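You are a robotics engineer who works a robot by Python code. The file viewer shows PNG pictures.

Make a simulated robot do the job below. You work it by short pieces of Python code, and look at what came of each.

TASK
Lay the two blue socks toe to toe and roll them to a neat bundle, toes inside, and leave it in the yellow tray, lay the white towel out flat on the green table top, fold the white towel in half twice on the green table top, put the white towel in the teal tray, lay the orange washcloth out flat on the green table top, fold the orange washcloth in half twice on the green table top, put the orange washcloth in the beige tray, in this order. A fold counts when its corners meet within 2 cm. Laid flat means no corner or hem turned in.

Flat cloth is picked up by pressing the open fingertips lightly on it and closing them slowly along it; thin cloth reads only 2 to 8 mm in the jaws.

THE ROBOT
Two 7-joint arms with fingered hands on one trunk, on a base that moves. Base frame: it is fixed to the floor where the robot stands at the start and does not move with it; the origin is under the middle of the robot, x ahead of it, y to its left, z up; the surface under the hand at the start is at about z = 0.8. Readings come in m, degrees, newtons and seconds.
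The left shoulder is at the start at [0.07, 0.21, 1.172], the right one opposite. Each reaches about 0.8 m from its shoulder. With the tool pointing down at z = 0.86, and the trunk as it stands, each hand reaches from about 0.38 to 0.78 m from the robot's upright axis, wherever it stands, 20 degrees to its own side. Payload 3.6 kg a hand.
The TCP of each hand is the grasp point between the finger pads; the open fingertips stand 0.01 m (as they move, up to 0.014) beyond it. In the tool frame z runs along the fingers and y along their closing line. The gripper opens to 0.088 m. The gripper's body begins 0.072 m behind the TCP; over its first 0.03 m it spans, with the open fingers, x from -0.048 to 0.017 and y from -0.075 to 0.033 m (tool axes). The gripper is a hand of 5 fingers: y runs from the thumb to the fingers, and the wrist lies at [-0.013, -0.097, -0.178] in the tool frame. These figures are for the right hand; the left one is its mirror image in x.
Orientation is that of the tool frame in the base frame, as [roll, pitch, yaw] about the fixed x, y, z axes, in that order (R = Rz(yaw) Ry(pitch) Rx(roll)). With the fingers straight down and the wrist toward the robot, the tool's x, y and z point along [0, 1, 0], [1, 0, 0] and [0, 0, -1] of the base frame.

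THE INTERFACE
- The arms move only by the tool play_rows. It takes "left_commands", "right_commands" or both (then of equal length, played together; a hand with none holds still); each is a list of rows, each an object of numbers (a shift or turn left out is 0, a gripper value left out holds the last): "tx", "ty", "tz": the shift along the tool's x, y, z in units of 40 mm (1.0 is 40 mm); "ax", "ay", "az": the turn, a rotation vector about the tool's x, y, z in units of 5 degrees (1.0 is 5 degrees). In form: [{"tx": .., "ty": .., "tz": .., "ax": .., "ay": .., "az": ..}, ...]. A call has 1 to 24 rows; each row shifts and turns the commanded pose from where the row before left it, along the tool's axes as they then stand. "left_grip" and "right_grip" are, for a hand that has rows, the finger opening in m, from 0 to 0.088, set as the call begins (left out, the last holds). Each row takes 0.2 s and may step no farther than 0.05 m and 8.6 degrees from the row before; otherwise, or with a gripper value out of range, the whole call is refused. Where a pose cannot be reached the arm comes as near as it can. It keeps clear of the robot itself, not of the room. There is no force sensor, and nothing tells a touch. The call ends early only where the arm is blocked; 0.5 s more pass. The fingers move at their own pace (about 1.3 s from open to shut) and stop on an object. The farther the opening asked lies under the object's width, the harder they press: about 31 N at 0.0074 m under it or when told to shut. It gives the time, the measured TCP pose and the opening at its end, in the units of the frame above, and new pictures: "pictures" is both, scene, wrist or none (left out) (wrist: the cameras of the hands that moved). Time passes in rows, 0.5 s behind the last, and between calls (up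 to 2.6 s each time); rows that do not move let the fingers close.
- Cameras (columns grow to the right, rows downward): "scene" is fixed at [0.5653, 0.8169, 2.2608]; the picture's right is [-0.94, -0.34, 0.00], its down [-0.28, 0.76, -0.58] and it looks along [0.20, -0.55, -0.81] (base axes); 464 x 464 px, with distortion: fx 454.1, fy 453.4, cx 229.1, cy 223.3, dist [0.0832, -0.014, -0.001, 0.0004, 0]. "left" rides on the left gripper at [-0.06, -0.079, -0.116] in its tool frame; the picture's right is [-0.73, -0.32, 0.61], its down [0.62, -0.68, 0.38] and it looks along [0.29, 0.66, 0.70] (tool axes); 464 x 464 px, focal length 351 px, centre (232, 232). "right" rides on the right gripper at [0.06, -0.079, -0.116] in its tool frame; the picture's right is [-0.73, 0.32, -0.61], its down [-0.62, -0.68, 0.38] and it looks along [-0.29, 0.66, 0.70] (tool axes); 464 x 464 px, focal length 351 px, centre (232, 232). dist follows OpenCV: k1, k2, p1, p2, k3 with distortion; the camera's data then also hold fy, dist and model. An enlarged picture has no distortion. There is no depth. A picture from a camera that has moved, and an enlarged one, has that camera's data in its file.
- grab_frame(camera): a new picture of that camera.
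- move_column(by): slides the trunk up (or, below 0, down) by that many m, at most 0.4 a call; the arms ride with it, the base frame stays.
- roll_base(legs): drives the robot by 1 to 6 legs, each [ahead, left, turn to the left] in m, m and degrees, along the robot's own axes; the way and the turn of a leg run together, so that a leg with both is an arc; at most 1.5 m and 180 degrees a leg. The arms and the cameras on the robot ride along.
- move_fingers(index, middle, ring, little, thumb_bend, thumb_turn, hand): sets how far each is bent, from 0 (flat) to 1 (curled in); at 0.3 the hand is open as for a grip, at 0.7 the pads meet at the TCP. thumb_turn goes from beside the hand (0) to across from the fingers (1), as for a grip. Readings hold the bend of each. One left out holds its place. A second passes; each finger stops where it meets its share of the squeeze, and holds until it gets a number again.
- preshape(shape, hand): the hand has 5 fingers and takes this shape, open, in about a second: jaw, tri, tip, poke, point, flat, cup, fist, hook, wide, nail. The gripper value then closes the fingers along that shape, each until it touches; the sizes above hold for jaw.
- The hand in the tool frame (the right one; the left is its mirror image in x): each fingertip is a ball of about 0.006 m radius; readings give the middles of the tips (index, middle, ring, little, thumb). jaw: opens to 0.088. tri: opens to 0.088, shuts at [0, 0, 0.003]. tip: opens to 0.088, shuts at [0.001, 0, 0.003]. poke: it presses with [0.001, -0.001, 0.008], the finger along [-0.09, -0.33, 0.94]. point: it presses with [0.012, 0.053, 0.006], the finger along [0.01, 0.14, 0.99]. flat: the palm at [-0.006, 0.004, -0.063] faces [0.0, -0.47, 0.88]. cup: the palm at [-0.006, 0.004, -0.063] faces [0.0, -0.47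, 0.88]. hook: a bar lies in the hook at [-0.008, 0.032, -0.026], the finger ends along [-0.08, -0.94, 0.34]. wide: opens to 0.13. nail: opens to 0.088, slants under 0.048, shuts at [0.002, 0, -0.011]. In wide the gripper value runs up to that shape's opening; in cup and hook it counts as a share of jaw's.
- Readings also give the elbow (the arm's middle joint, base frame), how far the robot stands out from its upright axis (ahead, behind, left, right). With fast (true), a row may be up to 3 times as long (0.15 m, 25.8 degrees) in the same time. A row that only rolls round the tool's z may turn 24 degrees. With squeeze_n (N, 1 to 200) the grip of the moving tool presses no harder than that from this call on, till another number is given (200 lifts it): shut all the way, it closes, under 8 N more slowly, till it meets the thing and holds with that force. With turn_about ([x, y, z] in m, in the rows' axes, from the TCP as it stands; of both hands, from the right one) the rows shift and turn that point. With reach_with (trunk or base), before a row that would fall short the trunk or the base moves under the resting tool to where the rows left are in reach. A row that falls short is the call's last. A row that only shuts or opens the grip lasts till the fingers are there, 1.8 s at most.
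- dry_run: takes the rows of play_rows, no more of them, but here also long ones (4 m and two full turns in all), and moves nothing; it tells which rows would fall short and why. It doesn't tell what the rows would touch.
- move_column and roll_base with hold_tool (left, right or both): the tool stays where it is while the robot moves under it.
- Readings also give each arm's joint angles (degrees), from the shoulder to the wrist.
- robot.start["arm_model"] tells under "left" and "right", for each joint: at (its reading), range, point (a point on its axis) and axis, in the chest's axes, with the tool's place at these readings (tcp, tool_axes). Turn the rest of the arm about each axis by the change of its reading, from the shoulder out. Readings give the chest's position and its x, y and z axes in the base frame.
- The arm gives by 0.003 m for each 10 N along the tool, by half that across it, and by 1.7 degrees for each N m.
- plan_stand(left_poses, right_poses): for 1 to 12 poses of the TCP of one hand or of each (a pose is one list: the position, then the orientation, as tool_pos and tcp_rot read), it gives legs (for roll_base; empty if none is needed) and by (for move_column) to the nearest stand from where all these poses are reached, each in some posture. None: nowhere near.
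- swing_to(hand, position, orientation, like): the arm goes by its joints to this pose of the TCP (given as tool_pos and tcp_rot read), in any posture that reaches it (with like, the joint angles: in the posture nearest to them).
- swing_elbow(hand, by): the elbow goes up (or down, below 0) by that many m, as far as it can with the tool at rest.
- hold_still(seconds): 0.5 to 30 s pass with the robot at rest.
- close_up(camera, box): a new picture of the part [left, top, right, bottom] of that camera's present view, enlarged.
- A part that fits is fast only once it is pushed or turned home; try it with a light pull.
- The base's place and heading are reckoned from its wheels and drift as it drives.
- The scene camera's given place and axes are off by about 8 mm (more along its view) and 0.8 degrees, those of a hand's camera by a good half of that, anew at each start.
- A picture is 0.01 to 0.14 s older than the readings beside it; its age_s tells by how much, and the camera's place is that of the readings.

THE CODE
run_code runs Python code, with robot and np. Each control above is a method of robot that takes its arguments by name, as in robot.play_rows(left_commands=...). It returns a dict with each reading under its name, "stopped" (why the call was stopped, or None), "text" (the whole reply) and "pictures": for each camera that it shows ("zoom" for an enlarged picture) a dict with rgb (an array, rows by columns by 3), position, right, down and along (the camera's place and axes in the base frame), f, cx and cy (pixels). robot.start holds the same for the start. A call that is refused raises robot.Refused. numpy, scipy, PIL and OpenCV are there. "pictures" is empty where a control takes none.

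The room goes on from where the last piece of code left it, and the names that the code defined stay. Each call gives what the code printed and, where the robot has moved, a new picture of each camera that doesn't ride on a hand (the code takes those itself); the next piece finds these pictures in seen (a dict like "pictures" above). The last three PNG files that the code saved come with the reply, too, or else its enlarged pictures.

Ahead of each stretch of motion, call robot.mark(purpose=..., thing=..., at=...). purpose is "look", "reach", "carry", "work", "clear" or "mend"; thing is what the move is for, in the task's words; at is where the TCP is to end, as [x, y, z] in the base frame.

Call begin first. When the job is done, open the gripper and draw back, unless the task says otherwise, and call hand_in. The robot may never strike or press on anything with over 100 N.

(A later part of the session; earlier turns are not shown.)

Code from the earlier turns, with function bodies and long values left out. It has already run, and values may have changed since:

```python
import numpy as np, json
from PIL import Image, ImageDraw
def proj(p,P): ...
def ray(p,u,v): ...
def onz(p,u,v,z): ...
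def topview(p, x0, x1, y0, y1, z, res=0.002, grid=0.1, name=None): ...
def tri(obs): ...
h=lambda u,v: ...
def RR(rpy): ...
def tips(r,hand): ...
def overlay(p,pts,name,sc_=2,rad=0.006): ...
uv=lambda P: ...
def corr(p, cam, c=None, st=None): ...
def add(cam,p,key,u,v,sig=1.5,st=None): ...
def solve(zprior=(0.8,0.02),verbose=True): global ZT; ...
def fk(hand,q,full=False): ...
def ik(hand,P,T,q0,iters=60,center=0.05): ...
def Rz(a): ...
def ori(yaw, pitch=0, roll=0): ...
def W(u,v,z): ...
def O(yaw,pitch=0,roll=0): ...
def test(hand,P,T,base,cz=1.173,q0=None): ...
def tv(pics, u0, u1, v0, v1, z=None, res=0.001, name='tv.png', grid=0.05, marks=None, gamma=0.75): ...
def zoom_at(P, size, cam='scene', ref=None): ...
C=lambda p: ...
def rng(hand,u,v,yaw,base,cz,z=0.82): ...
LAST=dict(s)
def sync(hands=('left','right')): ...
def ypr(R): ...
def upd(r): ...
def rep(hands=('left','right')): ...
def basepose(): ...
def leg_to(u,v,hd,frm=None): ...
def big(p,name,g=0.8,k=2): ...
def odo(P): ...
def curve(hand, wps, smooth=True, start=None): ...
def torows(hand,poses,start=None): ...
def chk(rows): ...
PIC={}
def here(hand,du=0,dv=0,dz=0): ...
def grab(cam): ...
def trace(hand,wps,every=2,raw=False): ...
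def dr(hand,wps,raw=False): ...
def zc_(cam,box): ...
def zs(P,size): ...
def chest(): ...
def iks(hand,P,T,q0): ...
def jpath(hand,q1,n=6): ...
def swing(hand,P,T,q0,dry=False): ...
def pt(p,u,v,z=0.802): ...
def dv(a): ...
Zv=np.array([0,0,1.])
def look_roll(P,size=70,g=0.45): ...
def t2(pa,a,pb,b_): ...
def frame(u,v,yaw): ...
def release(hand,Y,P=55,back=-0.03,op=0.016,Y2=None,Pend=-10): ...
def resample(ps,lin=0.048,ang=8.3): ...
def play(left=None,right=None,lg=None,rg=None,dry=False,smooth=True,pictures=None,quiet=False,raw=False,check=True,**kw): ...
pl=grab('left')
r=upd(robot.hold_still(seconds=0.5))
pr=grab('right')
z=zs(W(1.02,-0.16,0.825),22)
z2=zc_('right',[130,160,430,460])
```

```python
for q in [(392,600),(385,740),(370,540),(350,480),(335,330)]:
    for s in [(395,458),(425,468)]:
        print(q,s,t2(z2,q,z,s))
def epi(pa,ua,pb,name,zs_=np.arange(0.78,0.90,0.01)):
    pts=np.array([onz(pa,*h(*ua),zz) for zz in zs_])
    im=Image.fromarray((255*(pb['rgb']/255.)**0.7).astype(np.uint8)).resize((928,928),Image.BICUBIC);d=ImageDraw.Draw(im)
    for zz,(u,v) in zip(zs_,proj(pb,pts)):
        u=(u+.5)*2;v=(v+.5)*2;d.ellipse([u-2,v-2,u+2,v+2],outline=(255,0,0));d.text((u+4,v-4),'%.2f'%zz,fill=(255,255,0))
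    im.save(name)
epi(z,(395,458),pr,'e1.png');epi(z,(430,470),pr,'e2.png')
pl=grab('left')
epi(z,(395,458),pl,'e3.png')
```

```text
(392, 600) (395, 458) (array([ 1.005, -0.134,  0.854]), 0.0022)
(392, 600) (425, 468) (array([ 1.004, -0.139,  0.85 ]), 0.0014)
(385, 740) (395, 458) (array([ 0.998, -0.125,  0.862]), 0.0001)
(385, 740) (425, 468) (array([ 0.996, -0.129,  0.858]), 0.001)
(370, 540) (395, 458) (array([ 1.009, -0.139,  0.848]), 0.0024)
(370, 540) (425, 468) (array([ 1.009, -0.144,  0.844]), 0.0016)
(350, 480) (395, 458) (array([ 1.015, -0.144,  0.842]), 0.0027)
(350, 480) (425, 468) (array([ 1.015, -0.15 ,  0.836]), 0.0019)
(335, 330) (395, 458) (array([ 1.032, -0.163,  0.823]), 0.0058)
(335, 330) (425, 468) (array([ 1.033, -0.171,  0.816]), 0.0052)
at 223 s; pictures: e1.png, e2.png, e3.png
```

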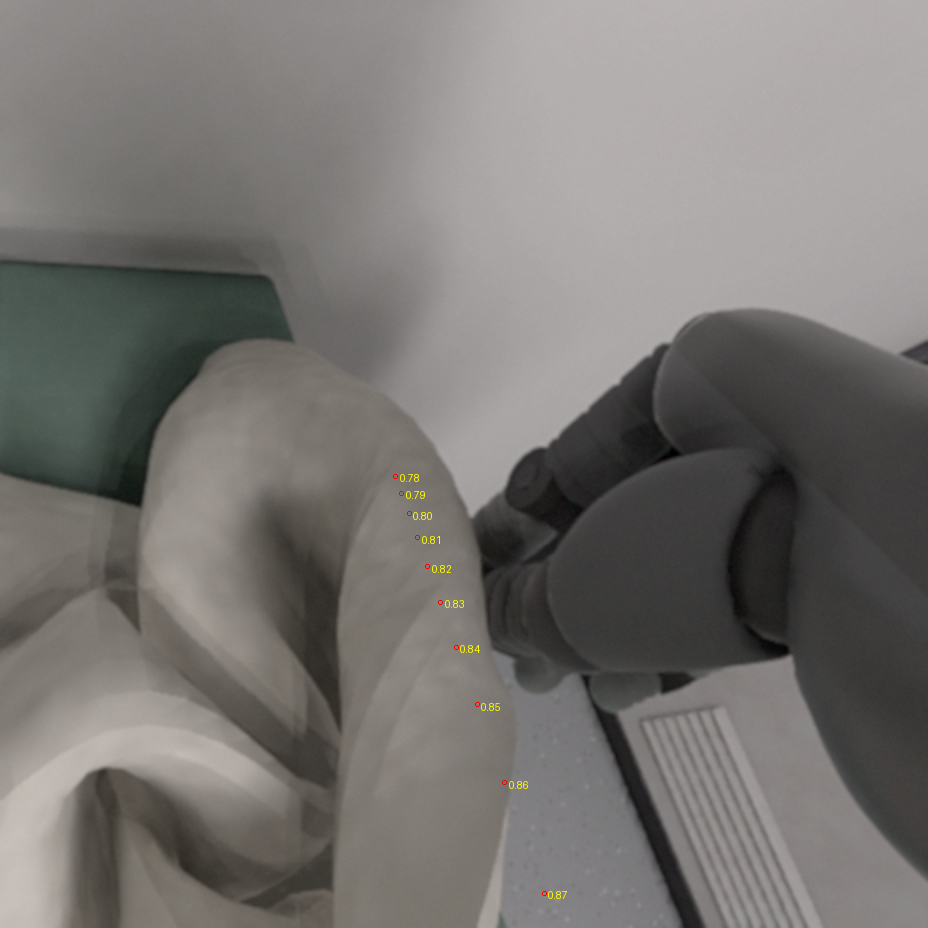

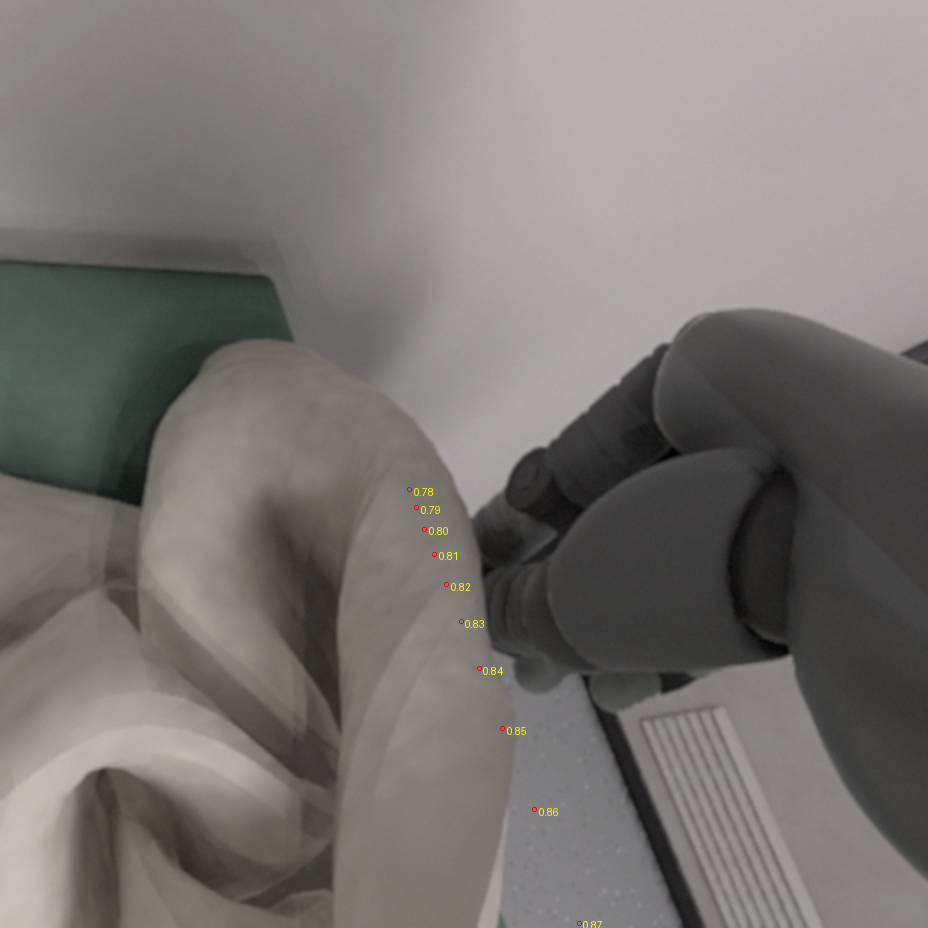

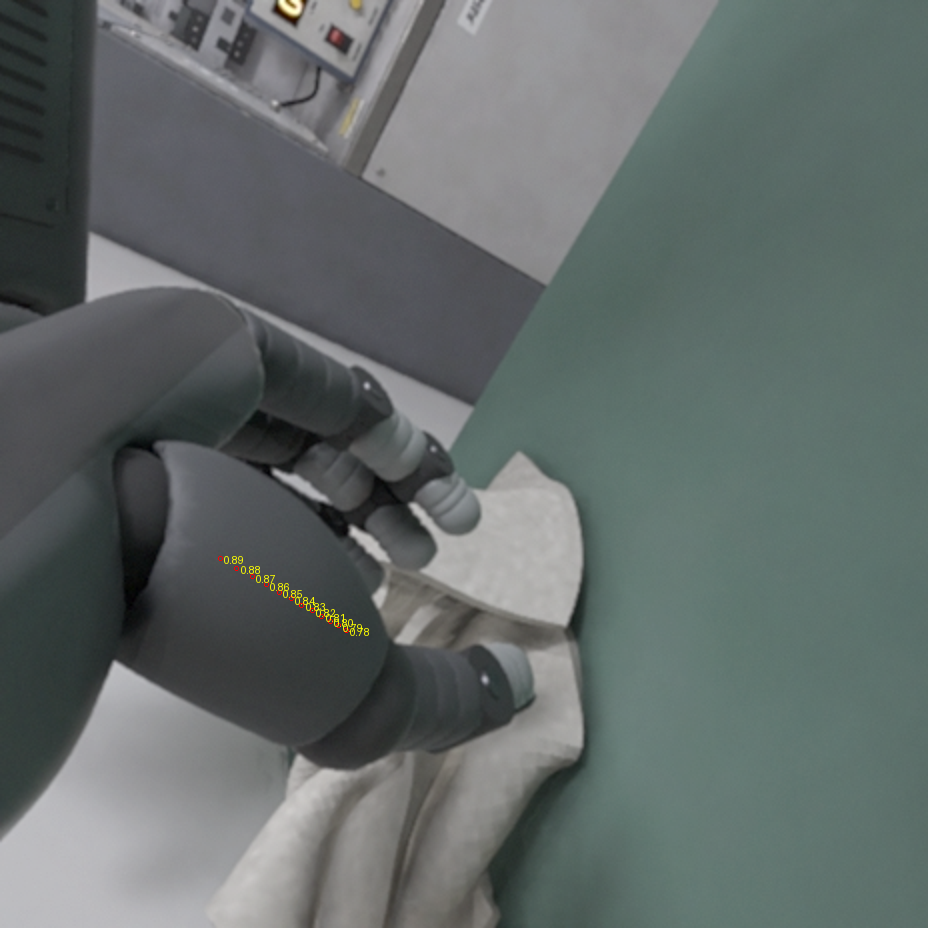

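```python
for yaw in (-40,-50,-60,-70):
    for pitch in (0,15):
        for roll in (30,45):
            T=O(yaw,pitch,roll)
            P0=W(1.02,-0.168,0.812)
            xh=dv(yaw+90)
            print(yaw,pitch,roll,dr('right',[(5,P0-0.045*xh+0.01*Zv,T),(4,P0+0.015*xh,T)])[:150])
```

```text
-40 0 30 every row is in reach
-40 0 45 every row is in reach
-40 15 30 every row is in reach
-40 15 45 every row is in reach
-50 0 30 every row is in reach
-50 0 45 every row is in reach
-50 15 30 every row is in reach
-50 15 45 every row is in reach
-60 0 30 every row is in reach
-60 0 45 every row is in reach
-60 15 30 every row is in reach
-60 15 45 every row is in reach
-70 0 30 every row is in reach
-70 0 45 every row is in reach
-70 15 30 every row is in reach
-70 15 45 every row is in reach
at 223 s; pictures: scene
```

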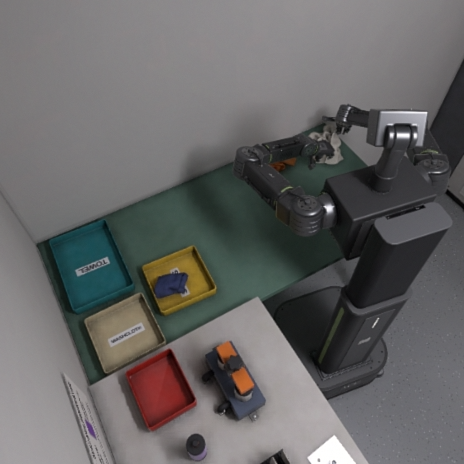

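```python
Pn=W(0.982,-0.198,0.824)
robot.mark(purpose='mend',thing='white towel',at=[float(x) for x in Pn])
play(right=[(7,Pn,O(-55,0,42))],rg=0.045)
pr=PIC['right'] if False else grab('right'); big(pr,'r.png')
z=zs(W(1.0,-0.15,0.825),45); big(z,'z.png')
pl=grab('left')
```

```text
t 225.2 stopped None base [ 0.402  0.222 -9.1  ] chest z 1.1699
  right [ 0.9815 -0.1987  0.8248] [-55.1   0.3  42. ] err mm [-0.5 -0.7  0.8] w 0.0442 q [55, 56, -80, 85, 17, -33, 128] elb [ 0.56  -0.262  1.062] bend [0.5, 0.5, 0.49, 0.49, 0.51, 1.0] tipz [0.8259 0.8159 0.809  0.8079 0.8234]
at 225 s; pictures: scene, r.png, z.png
```

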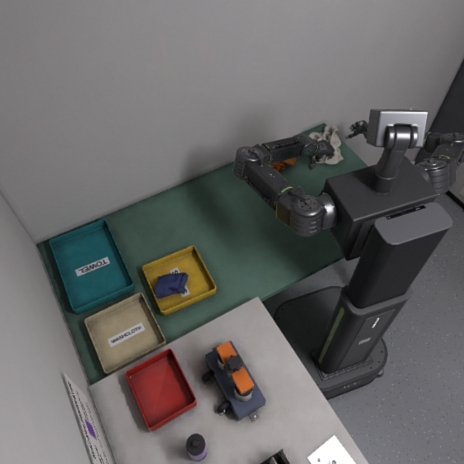

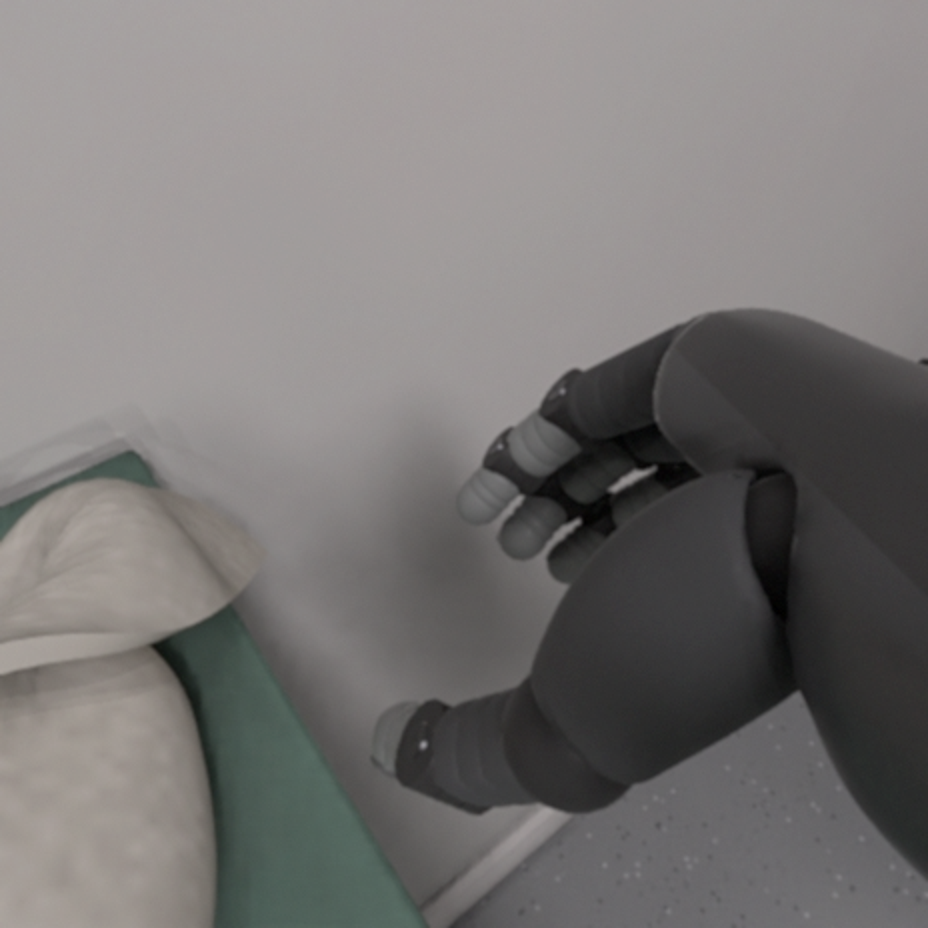

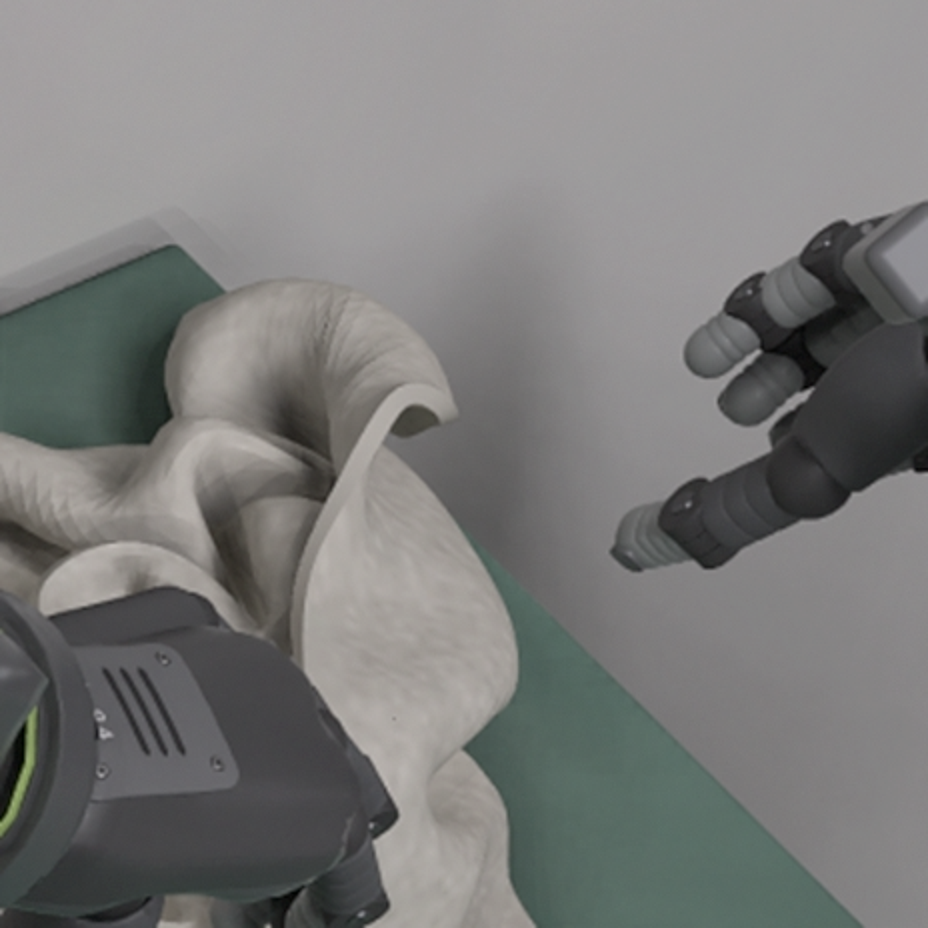

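```python
print(t2(pr,(262,555),z,(455,415)))
zr=zc_('right',[0,200,170,370]); big(zr,'zr.png')
z1=zs(W(1.03,-0.155,0.825),16); big(z1,'z.png')
```

```text
(array([ 1.033, -0.174,  0.807]), 0.0035)
at 225 s; pictures: zr.png, z.png
```

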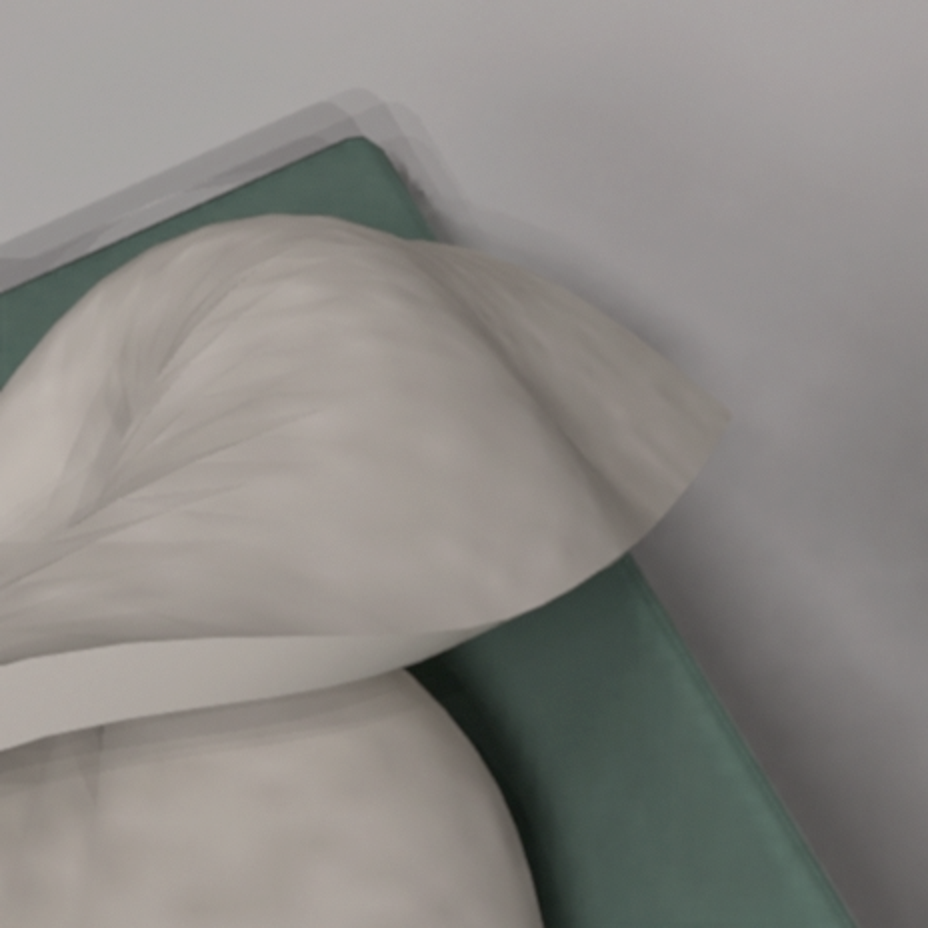

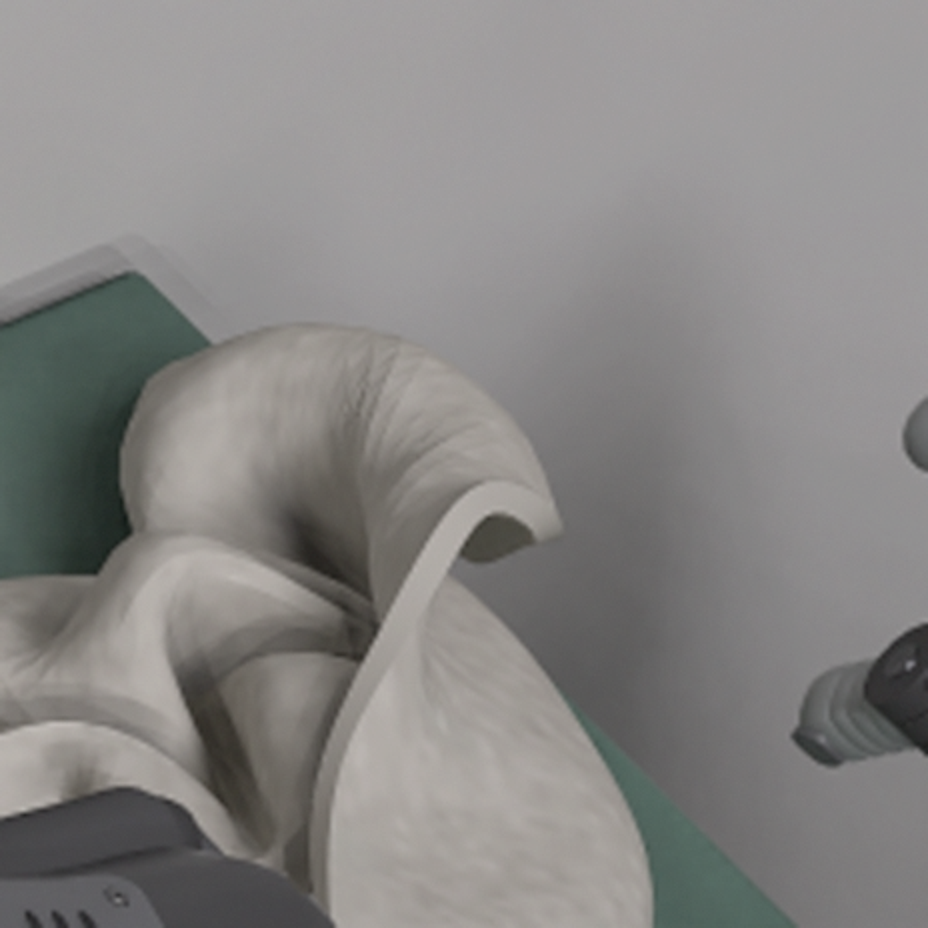

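```python
tc=W(1.109,-0.157,0.799)
for p in (zr,z1): print((proj(p,np.array([tc]))[0]+.5)*2)
print(t2(zr,(362,133),z1,(135,268)))
print(t2(zr,(732,415),z1,(563,527)))
overlay(z,tips(LAST,'right'),'z.png')
print(uv(pr['position']))
for zz in (0.79,0.8,0.81,0.82): print(zz,pt(zr,732,415,zz),pt(z1,563,527,zz))
```

```text
[328.24484725 149.35156731]
[135.56064027 275.51565475]
(array([ 1.114, -0.161,  0.795]), 0.0002)
(array([ 1.034, -0.176,  0.806]), 0.0033)
[ 0.913 -0.157  0.952]
0.79 [ 1.052 -0.179] [ 1.042 -0.187]
0.8 [ 1.043 -0.178] [ 1.034 -0.179]
0.81 [ 1.034 -0.176] [ 1.026 -0.171]
0.82 [ 1.026 -0.175] [ 1.019 -0.163]
at 225 s; pictures: z.png
```

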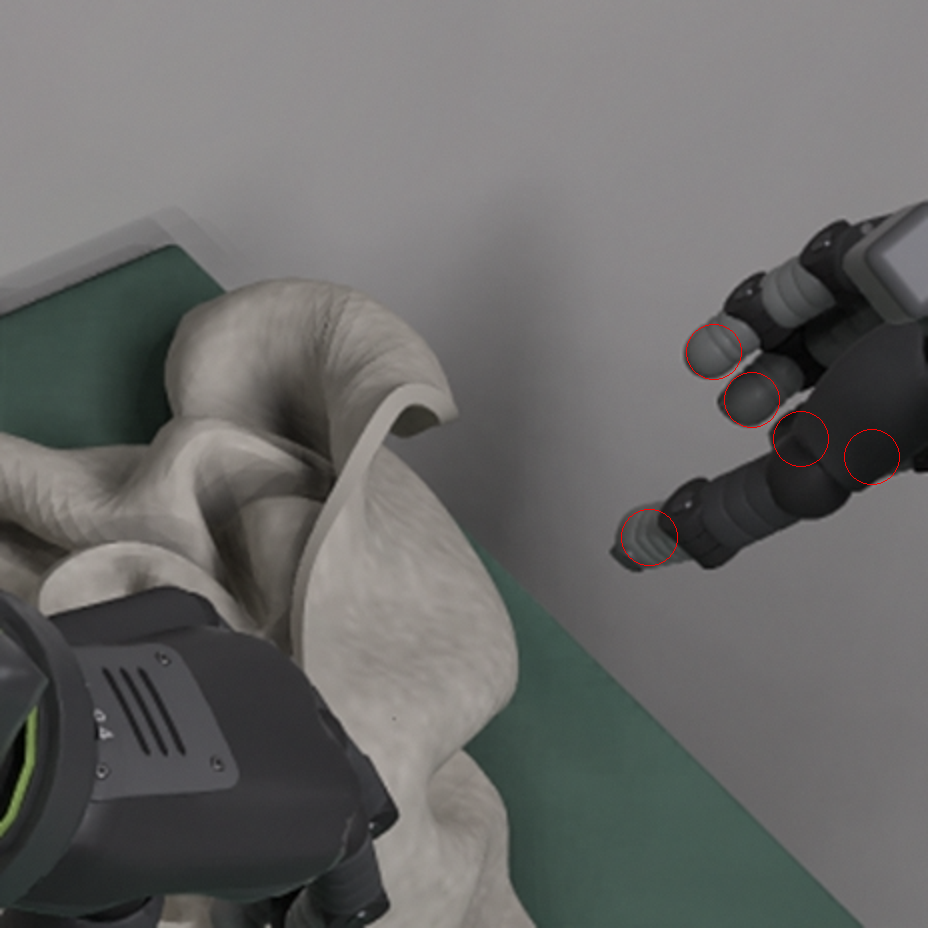

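```python
def epis(pa,uas,pb,name,zs_=np.arange(0.78,0.88,0.01),gamma=0.8):
    im=Image.fromarray((255*(pb['rgb']/255.)**gamma).astype(np.uint8)).resize((928,928),Image.BICUBIC);d=ImageDraw.Draw(im)
    cols=[(255,0,0),(0,255,0),(0,128,255),(255,0,255),(255,255,0),(0,255,255)]
    for k,ua in enumerate(uas):
        pts=np.array([onz(pa,*h(*ua),zz) for zz in zs_])
        for zz,(u,v) in zip(zs_,proj(pb,pts)):
            u=(u+.5)*2;v=(v+.5)*2;d.ellipse([u-3,v-3,u+3,v+3],outline=cols[k%6]);d.text((u+4,v-4),'%.2f'%zz,fill=cols[k%6])
    im.save(name)
epis(z1,[(563,527),(500,483),(490,562),(520,430),(400,335)],zr,'e1.png')
overlay(pr,tips(LAST,'right'),'e2.png')
```

```text
at 225 s; pictures: e1.png, e2.png
```

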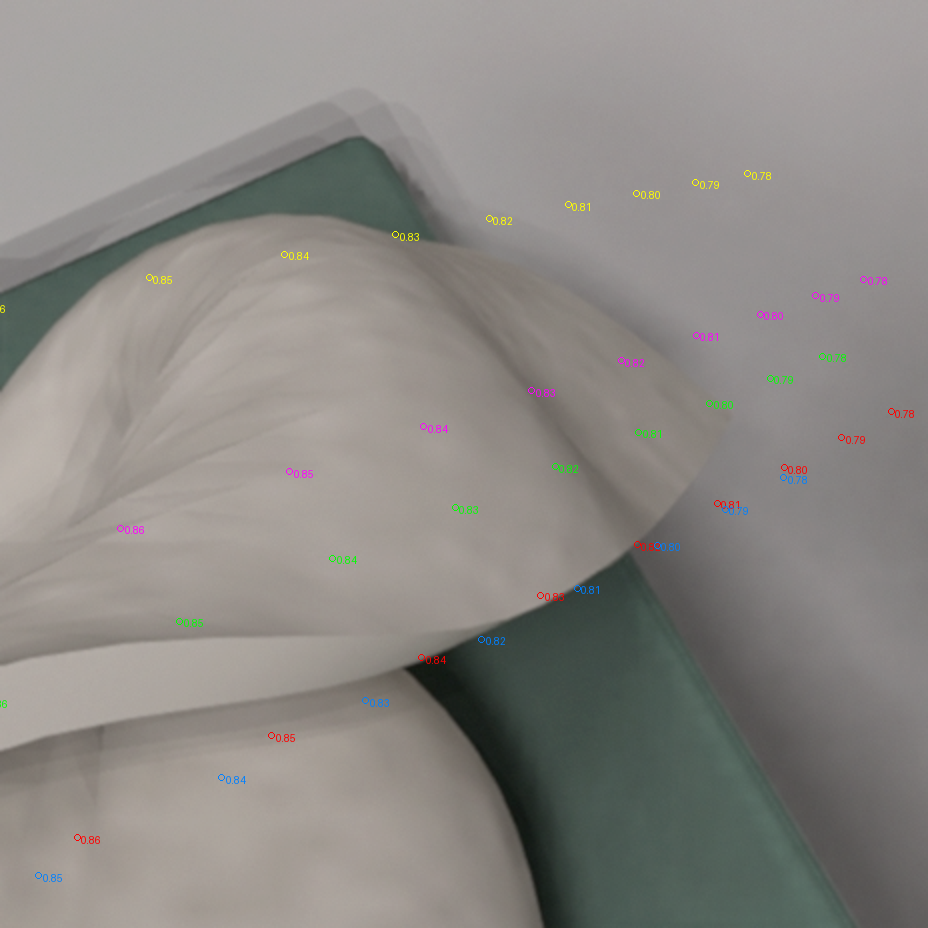

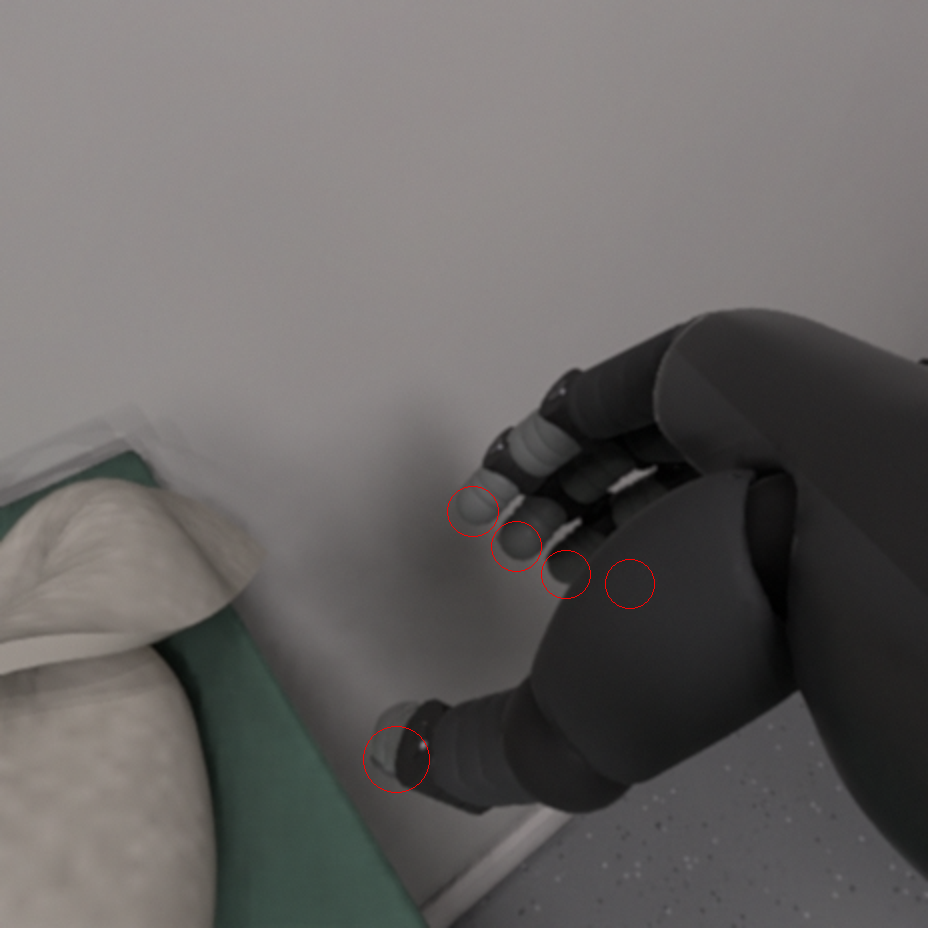

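```python
Tg=O(-45,-20,42)
Pp=W(1.038,-0.160,0.817)
print(uv(Tg[:,0]),uv(Tg[:,1]),uv(Tg[:,2]),uv(Pp+Tg@np.array([-0.013,-0.097,-0.178])),uv(Pp+Tg@np.array([0.06,-0.079,-0.116])))
print(dr('right',[(4,W(1.0,-0.182,0.829),Tg),(4,Pp,Tg)]))
for zz in (0.80,0.81,0.82,0.83): print(zz,pt(zr,405,668,zz),pt(zr,540,900,zz),pt(zr,420,240,zz),pt(zr,640,535,zz))
```

```text
[0.525 0.525 0.669] [ 0.503 -0.826  0.254] [ 0.686  0.203 -0.698] [ 0.86  -0.123  0.908] [ 0.95  -0.087  0.918]
every row is in reach
0.8 [ 1.035 -0.142] [ 1.007 -0.144] [ 1.087 -0.161] [ 1.035 -0.165]
0.81 [ 1.027 -0.143] [ 1.001 -0.144] [ 1.075 -0.16 ] [ 1.027 -0.164]
0.82 [ 1.019 -0.144] [ 0.994 -0.145] [ 1.064 -0.16 ] [ 1.019 -0.164]
0.83 [ 1.011 -0.145] [ 0.988 -0.146] [ 1.052 -0.16 ] [ 1.011 -0.163]
at 225 s; pictures: scene
```

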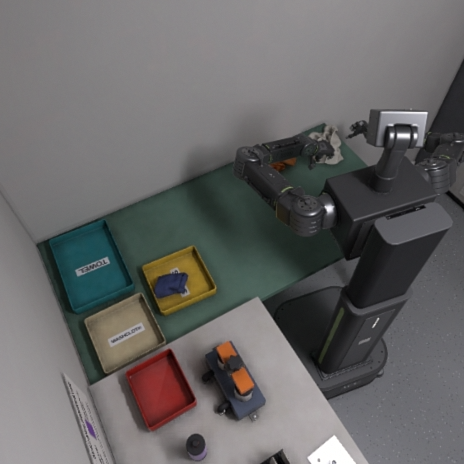

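```python
Tg=O(-42,-18,42)
Pp=W(1.038,-0.165,0.816)
robot.mark(purpose='reach',thing='white towel',at=[float(x) for x in Pp])
zr0=zr
play(right=[(4,W(1.005,-0.18,0.826),Tg)],rg=0.036)
pr=grab('right'); big(pr,'r.png')
z=zs(W(1.02,-0.16,0.825),30); big(z,'z.png')
zr=zc_('right',[70,190,280,400]); big(zr,'zr.png')
```

```text
t 226.5 stopped None base [ 0.402  0.222 -9.1  ] chest z 1.169
  right [ 1.0044 -0.1813  0.8283] [-42.3 -17.3  42.5] err mm [-0.6 -1.3  2.3] w 0.0375 q [49, 51, -75, 84, -8, -37, 138] elb [ 0.566 -0.243  1.036] bend [0.54, 0.53, 0.54, 0.54, 0.52, 1.0] tipz [0.8346 0.8252 0.8178 0.8164 0.8215]
at 226 s; pictures: scene, r.png, z.png, zr.png
```

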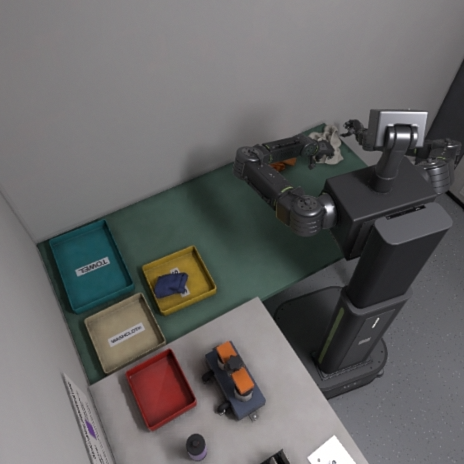

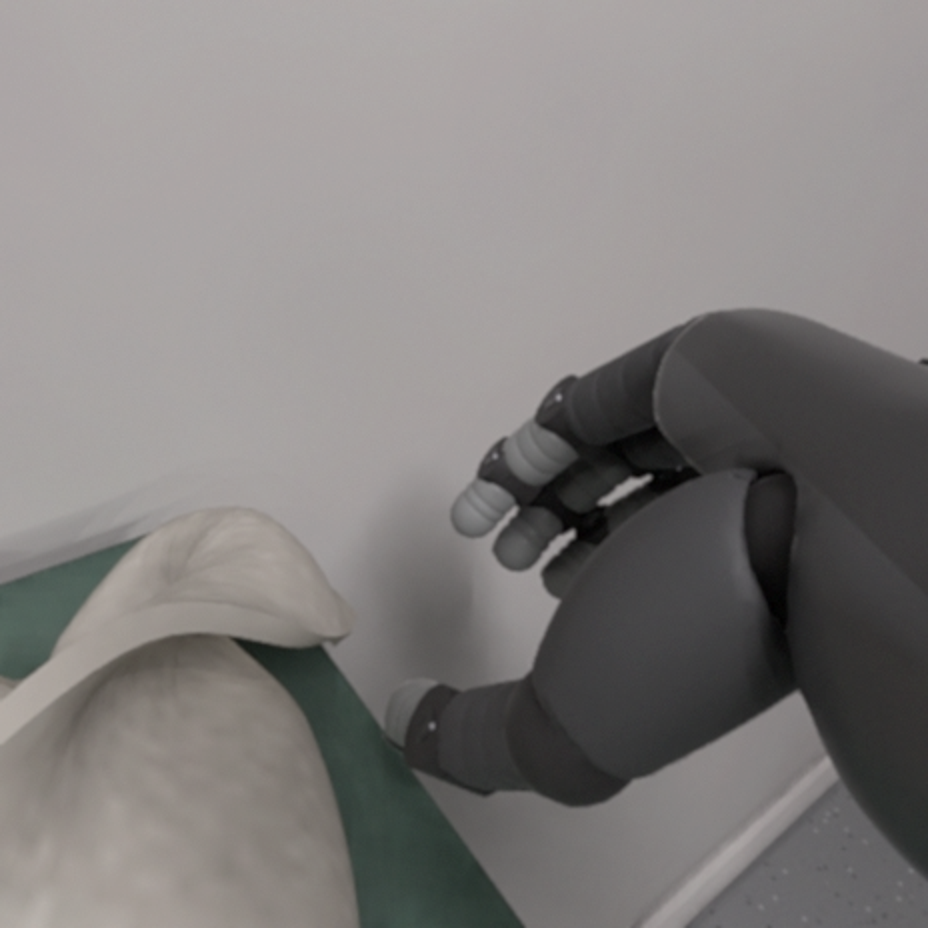

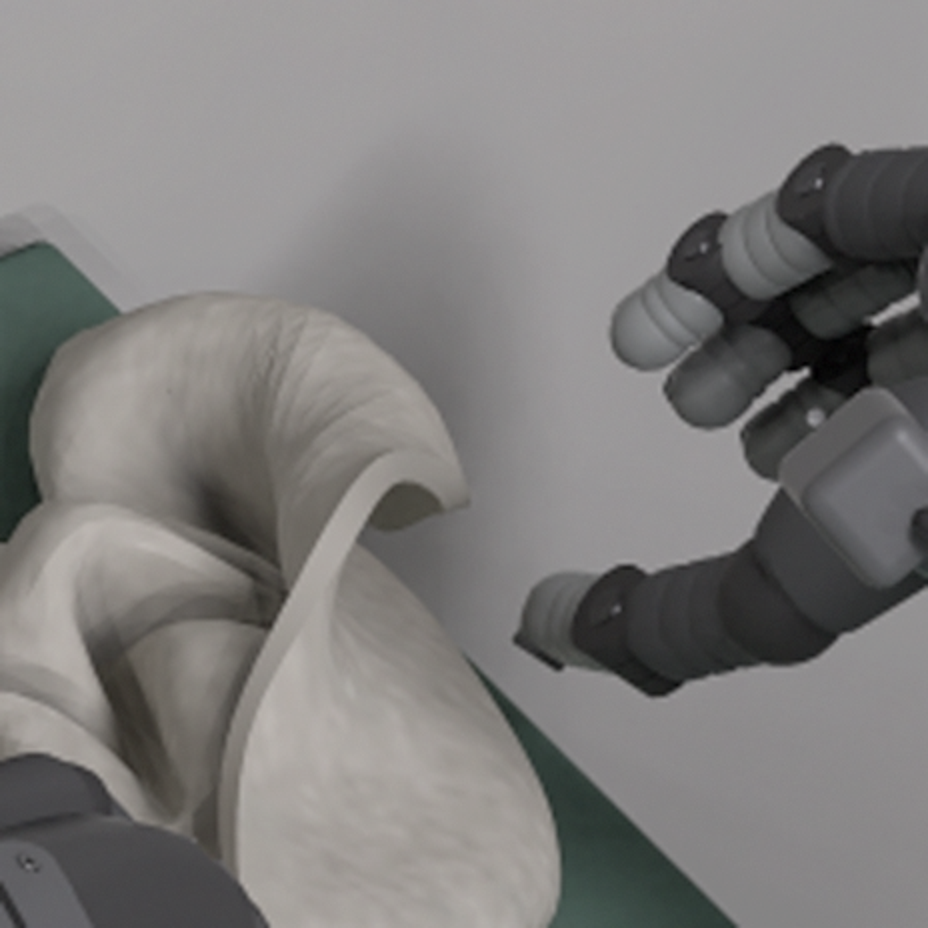

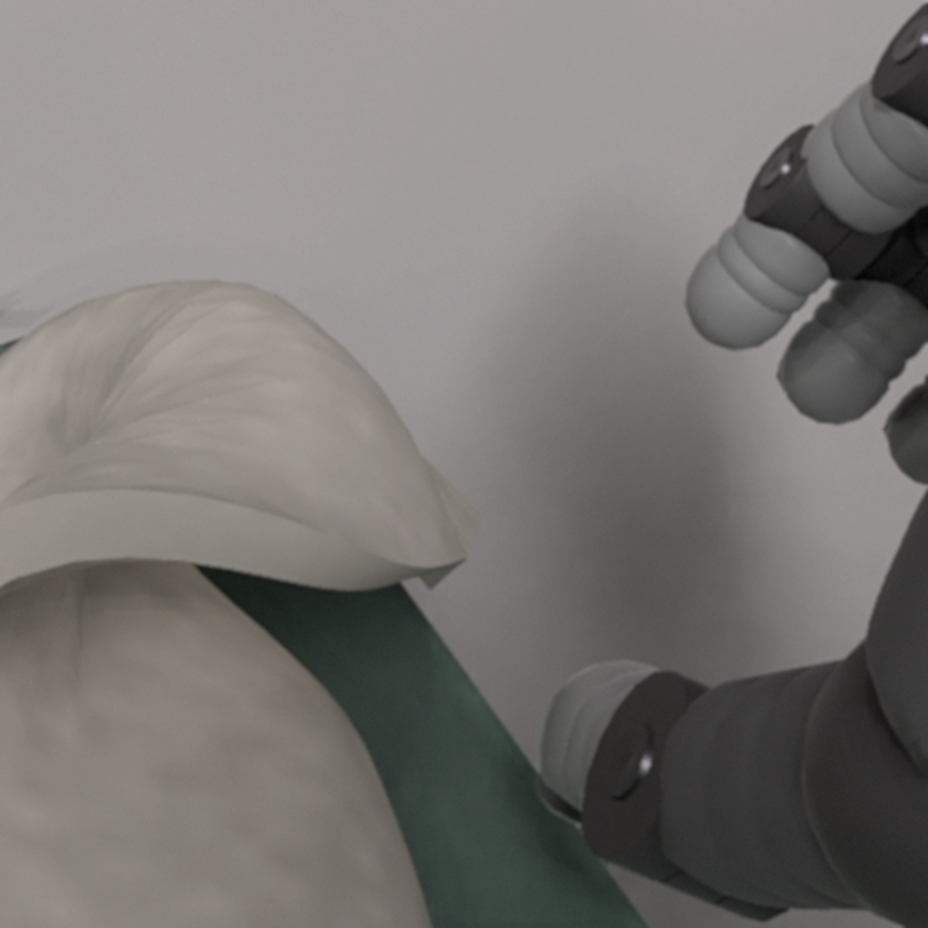

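```python
print(uv(zr['position']))
for q in [(480,520),(466,560),(430,588)]:
    print(q,t2(zr0,(732,415),zr,q),t2(z1,(563,527),zr,q),t2(z1,(490,562),zr,q))
epis(zr0,[(732,415),(640,540),(500,620),(580,295)],zr,'e1.png')
epis(z1,[(563,527),(500,483),(490,562),(520,430),(400,335)],zr,'e2.png')
```

```text
[ 0.918 -0.119  0.933]
(480, 520) (array([ 1.058, -0.18 ,  0.783]), 0.0007) (array([ 1.019, -0.163,  0.823]), 0.0022) (array([ 1.042, -0.172,  0.796]), 0.0044)
(466, 560) (array([ 1.074, -0.183,  0.762]), 0.0009) (array([ 1.015, -0.159,  0.825]), 0.0005) (array([ 1.037, -0.168,  0.798]), 0.0022)
(430, 588) (array([ 1.104, -0.188,  0.727]), 0.0011) (array([ 1.009, -0.153,  0.832]), 0.0003) (array([ 1.029, -0.161,  0.807]), 0.0012)
at 226 s; pictures: e1.png, e2.png
```

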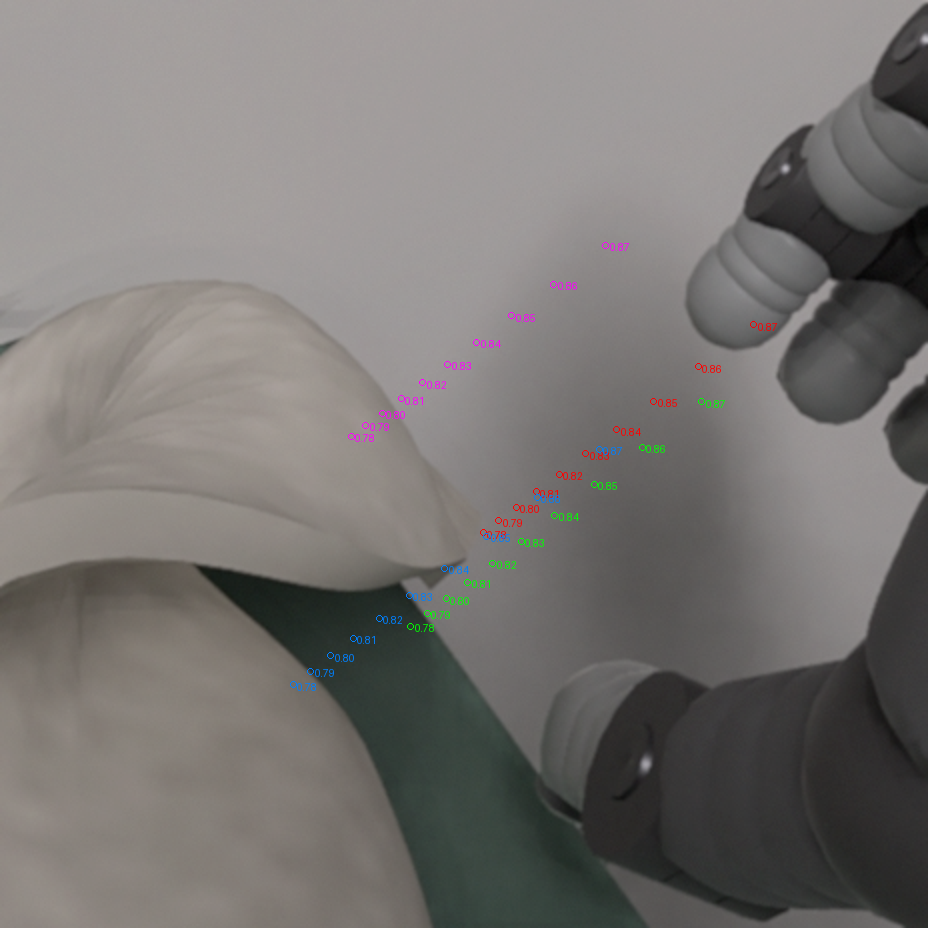

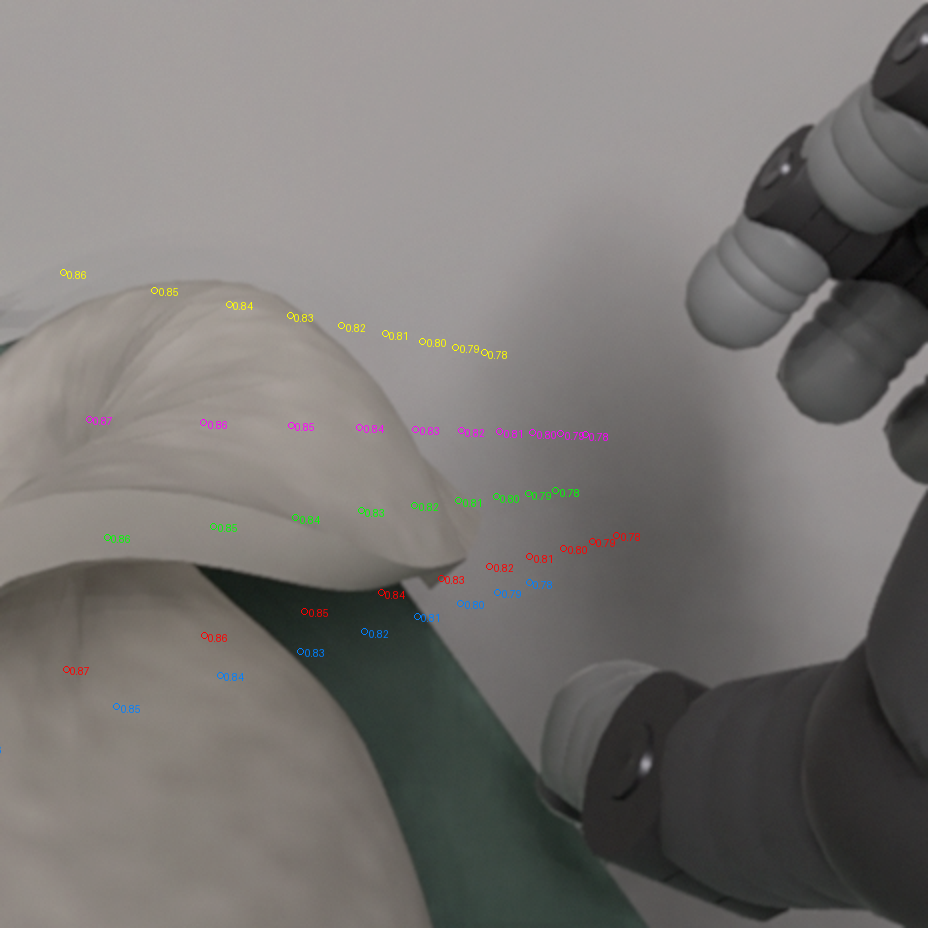

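```python
Tg=O(-50,-15,46)
Pp=W(1.042,-0.167,0.8145)
wps=[(2,W(1.018,-0.169,0.818),O(-47,-16,45)),(3,Pp,Tg)]
print(dr('right',wps)); trace('right',wps,1)
print(uv(Pp+Tg@np.array([0,-0.0245,0.003])),uv(Pp+Tg@np.array([0.005,0.0245,0.003])))
play(right=wps)
pr=grab('right'); big(pr,'r.png')
z=zs(W(1.03,-0.16,0.82),30); big(z,'z.png')
```

```text
every row is in reach
1 [ 42.  47. -64.  81.  -8. -38. 133.] 0.0 0.0 elb [ 0.567 -0.227  1.007] wr [ 0.833 -0.148  0.915]
2 [ 38.  43. -55.  79.  -9. -39. 128.] 0.0 0.0 elb [ 0.566 -0.212  0.987] wr [ 0.84  -0.141  0.911]
3 [ 35.  39. -49.  77.  -9. -38. 123.] 0.0 0.0 elb [ 0.568 -0.198  0.974] wr [ 0.848 -0.138  0.909]
4 [ 34.  36. -45.  75.  -9. -37. 119.] 0.0 0.0 elb [ 0.573 -0.185  0.964] wr [ 0.856 -0.135  0.908]
5 [ 34.  32. -41.  72. -10. -37. 116.] 0.0 0.0 elb [ 0.579 -0.172  0.957] wr [ 0.865 -0.134  0.907]
[ 1.032 -0.145  0.808] [ 1.058 -0.185  0.82 ]
t 228.1 stopped None base [ 0.402  0.222 -9.1  ] chest z 1.169
  right [ 1.0419 -0.1654  0.817 ] [-50.2 -14.8  46.3] err mm [-0.1  1.6  2.5] w 0.0375 q [49, 41, -72, 73, -8, -40, 141] elb [ 0.598 -0.209  1.014] bend [0.54, 0.53, 0.54, 0.54, 0.52, 1.0] tipz [0.8226 0.8125 0.8045 0.8019 0.8114]
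at 228 s; pictures: scene, r.png, z.png
```

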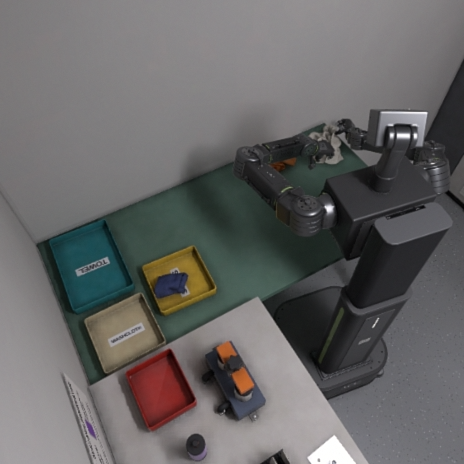

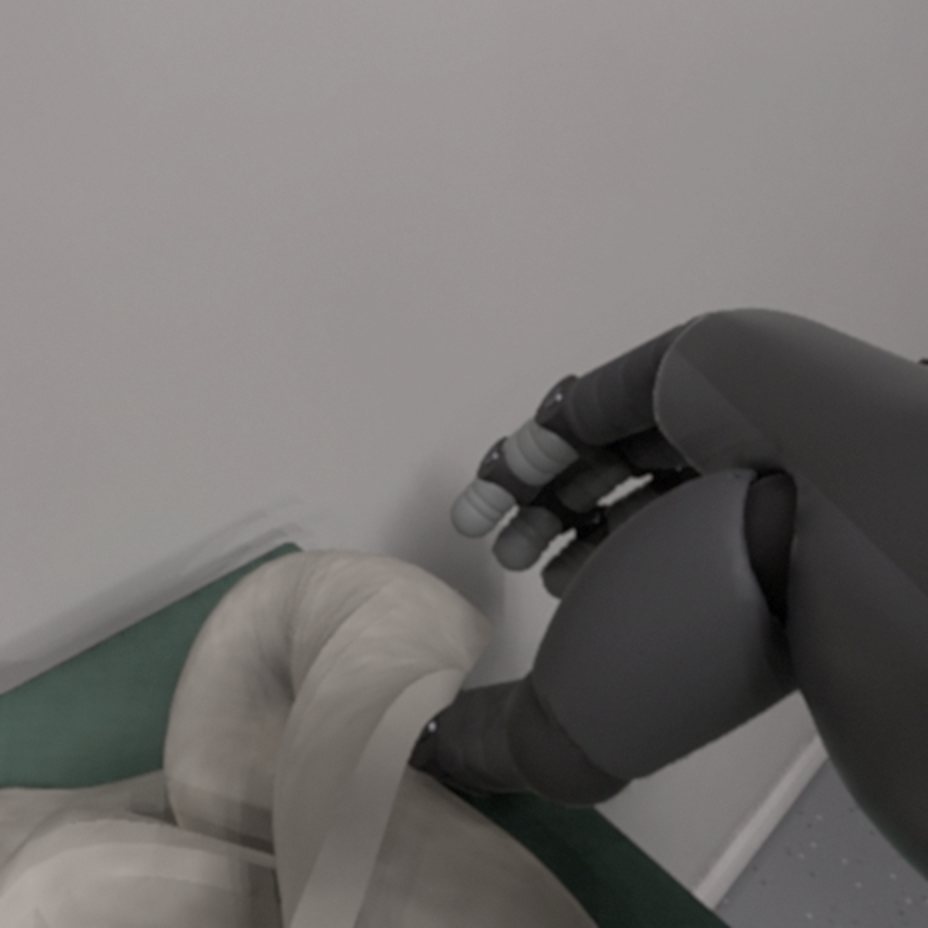

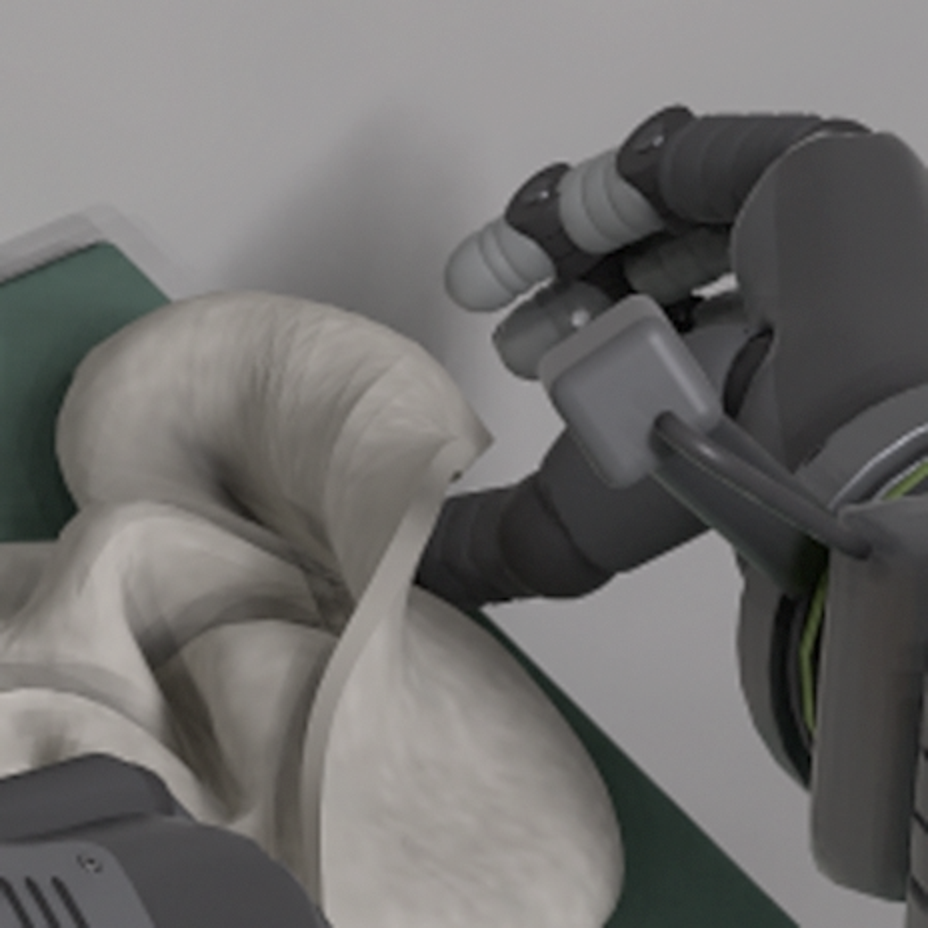

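```python
P2=here('right',0.005,0.001,-0.001)
play(right=[(2,P2,Tg),(4,P2,Tg)],rg=0,squeeze_n=18)
pr=grab('right'); big(pr,'r.png')
z=zs(W(1.03,-0.16,0.82),30); big(z,'z.png')
```

```text
t 229.9 stopped None base [ 0.402  0.222 -9.1  ] chest z 1.169
  right [ 1.0476 -0.1653  0.8154] [-50.2 -14.8  46.3] err mm [0.6 0.7 1.9] w 0.0001 q [49, 40, -72, 71, -8, -39, 141] elb [ 0.603 -0.204  1.011] bend [0.68, 0.71, 0.72, 0.72, 0.68, 1.0] tipz [0.817  0.8065 0.7991 0.7964 0.811 ]
at 230 s; pictures: scene, r.png, z.png
```

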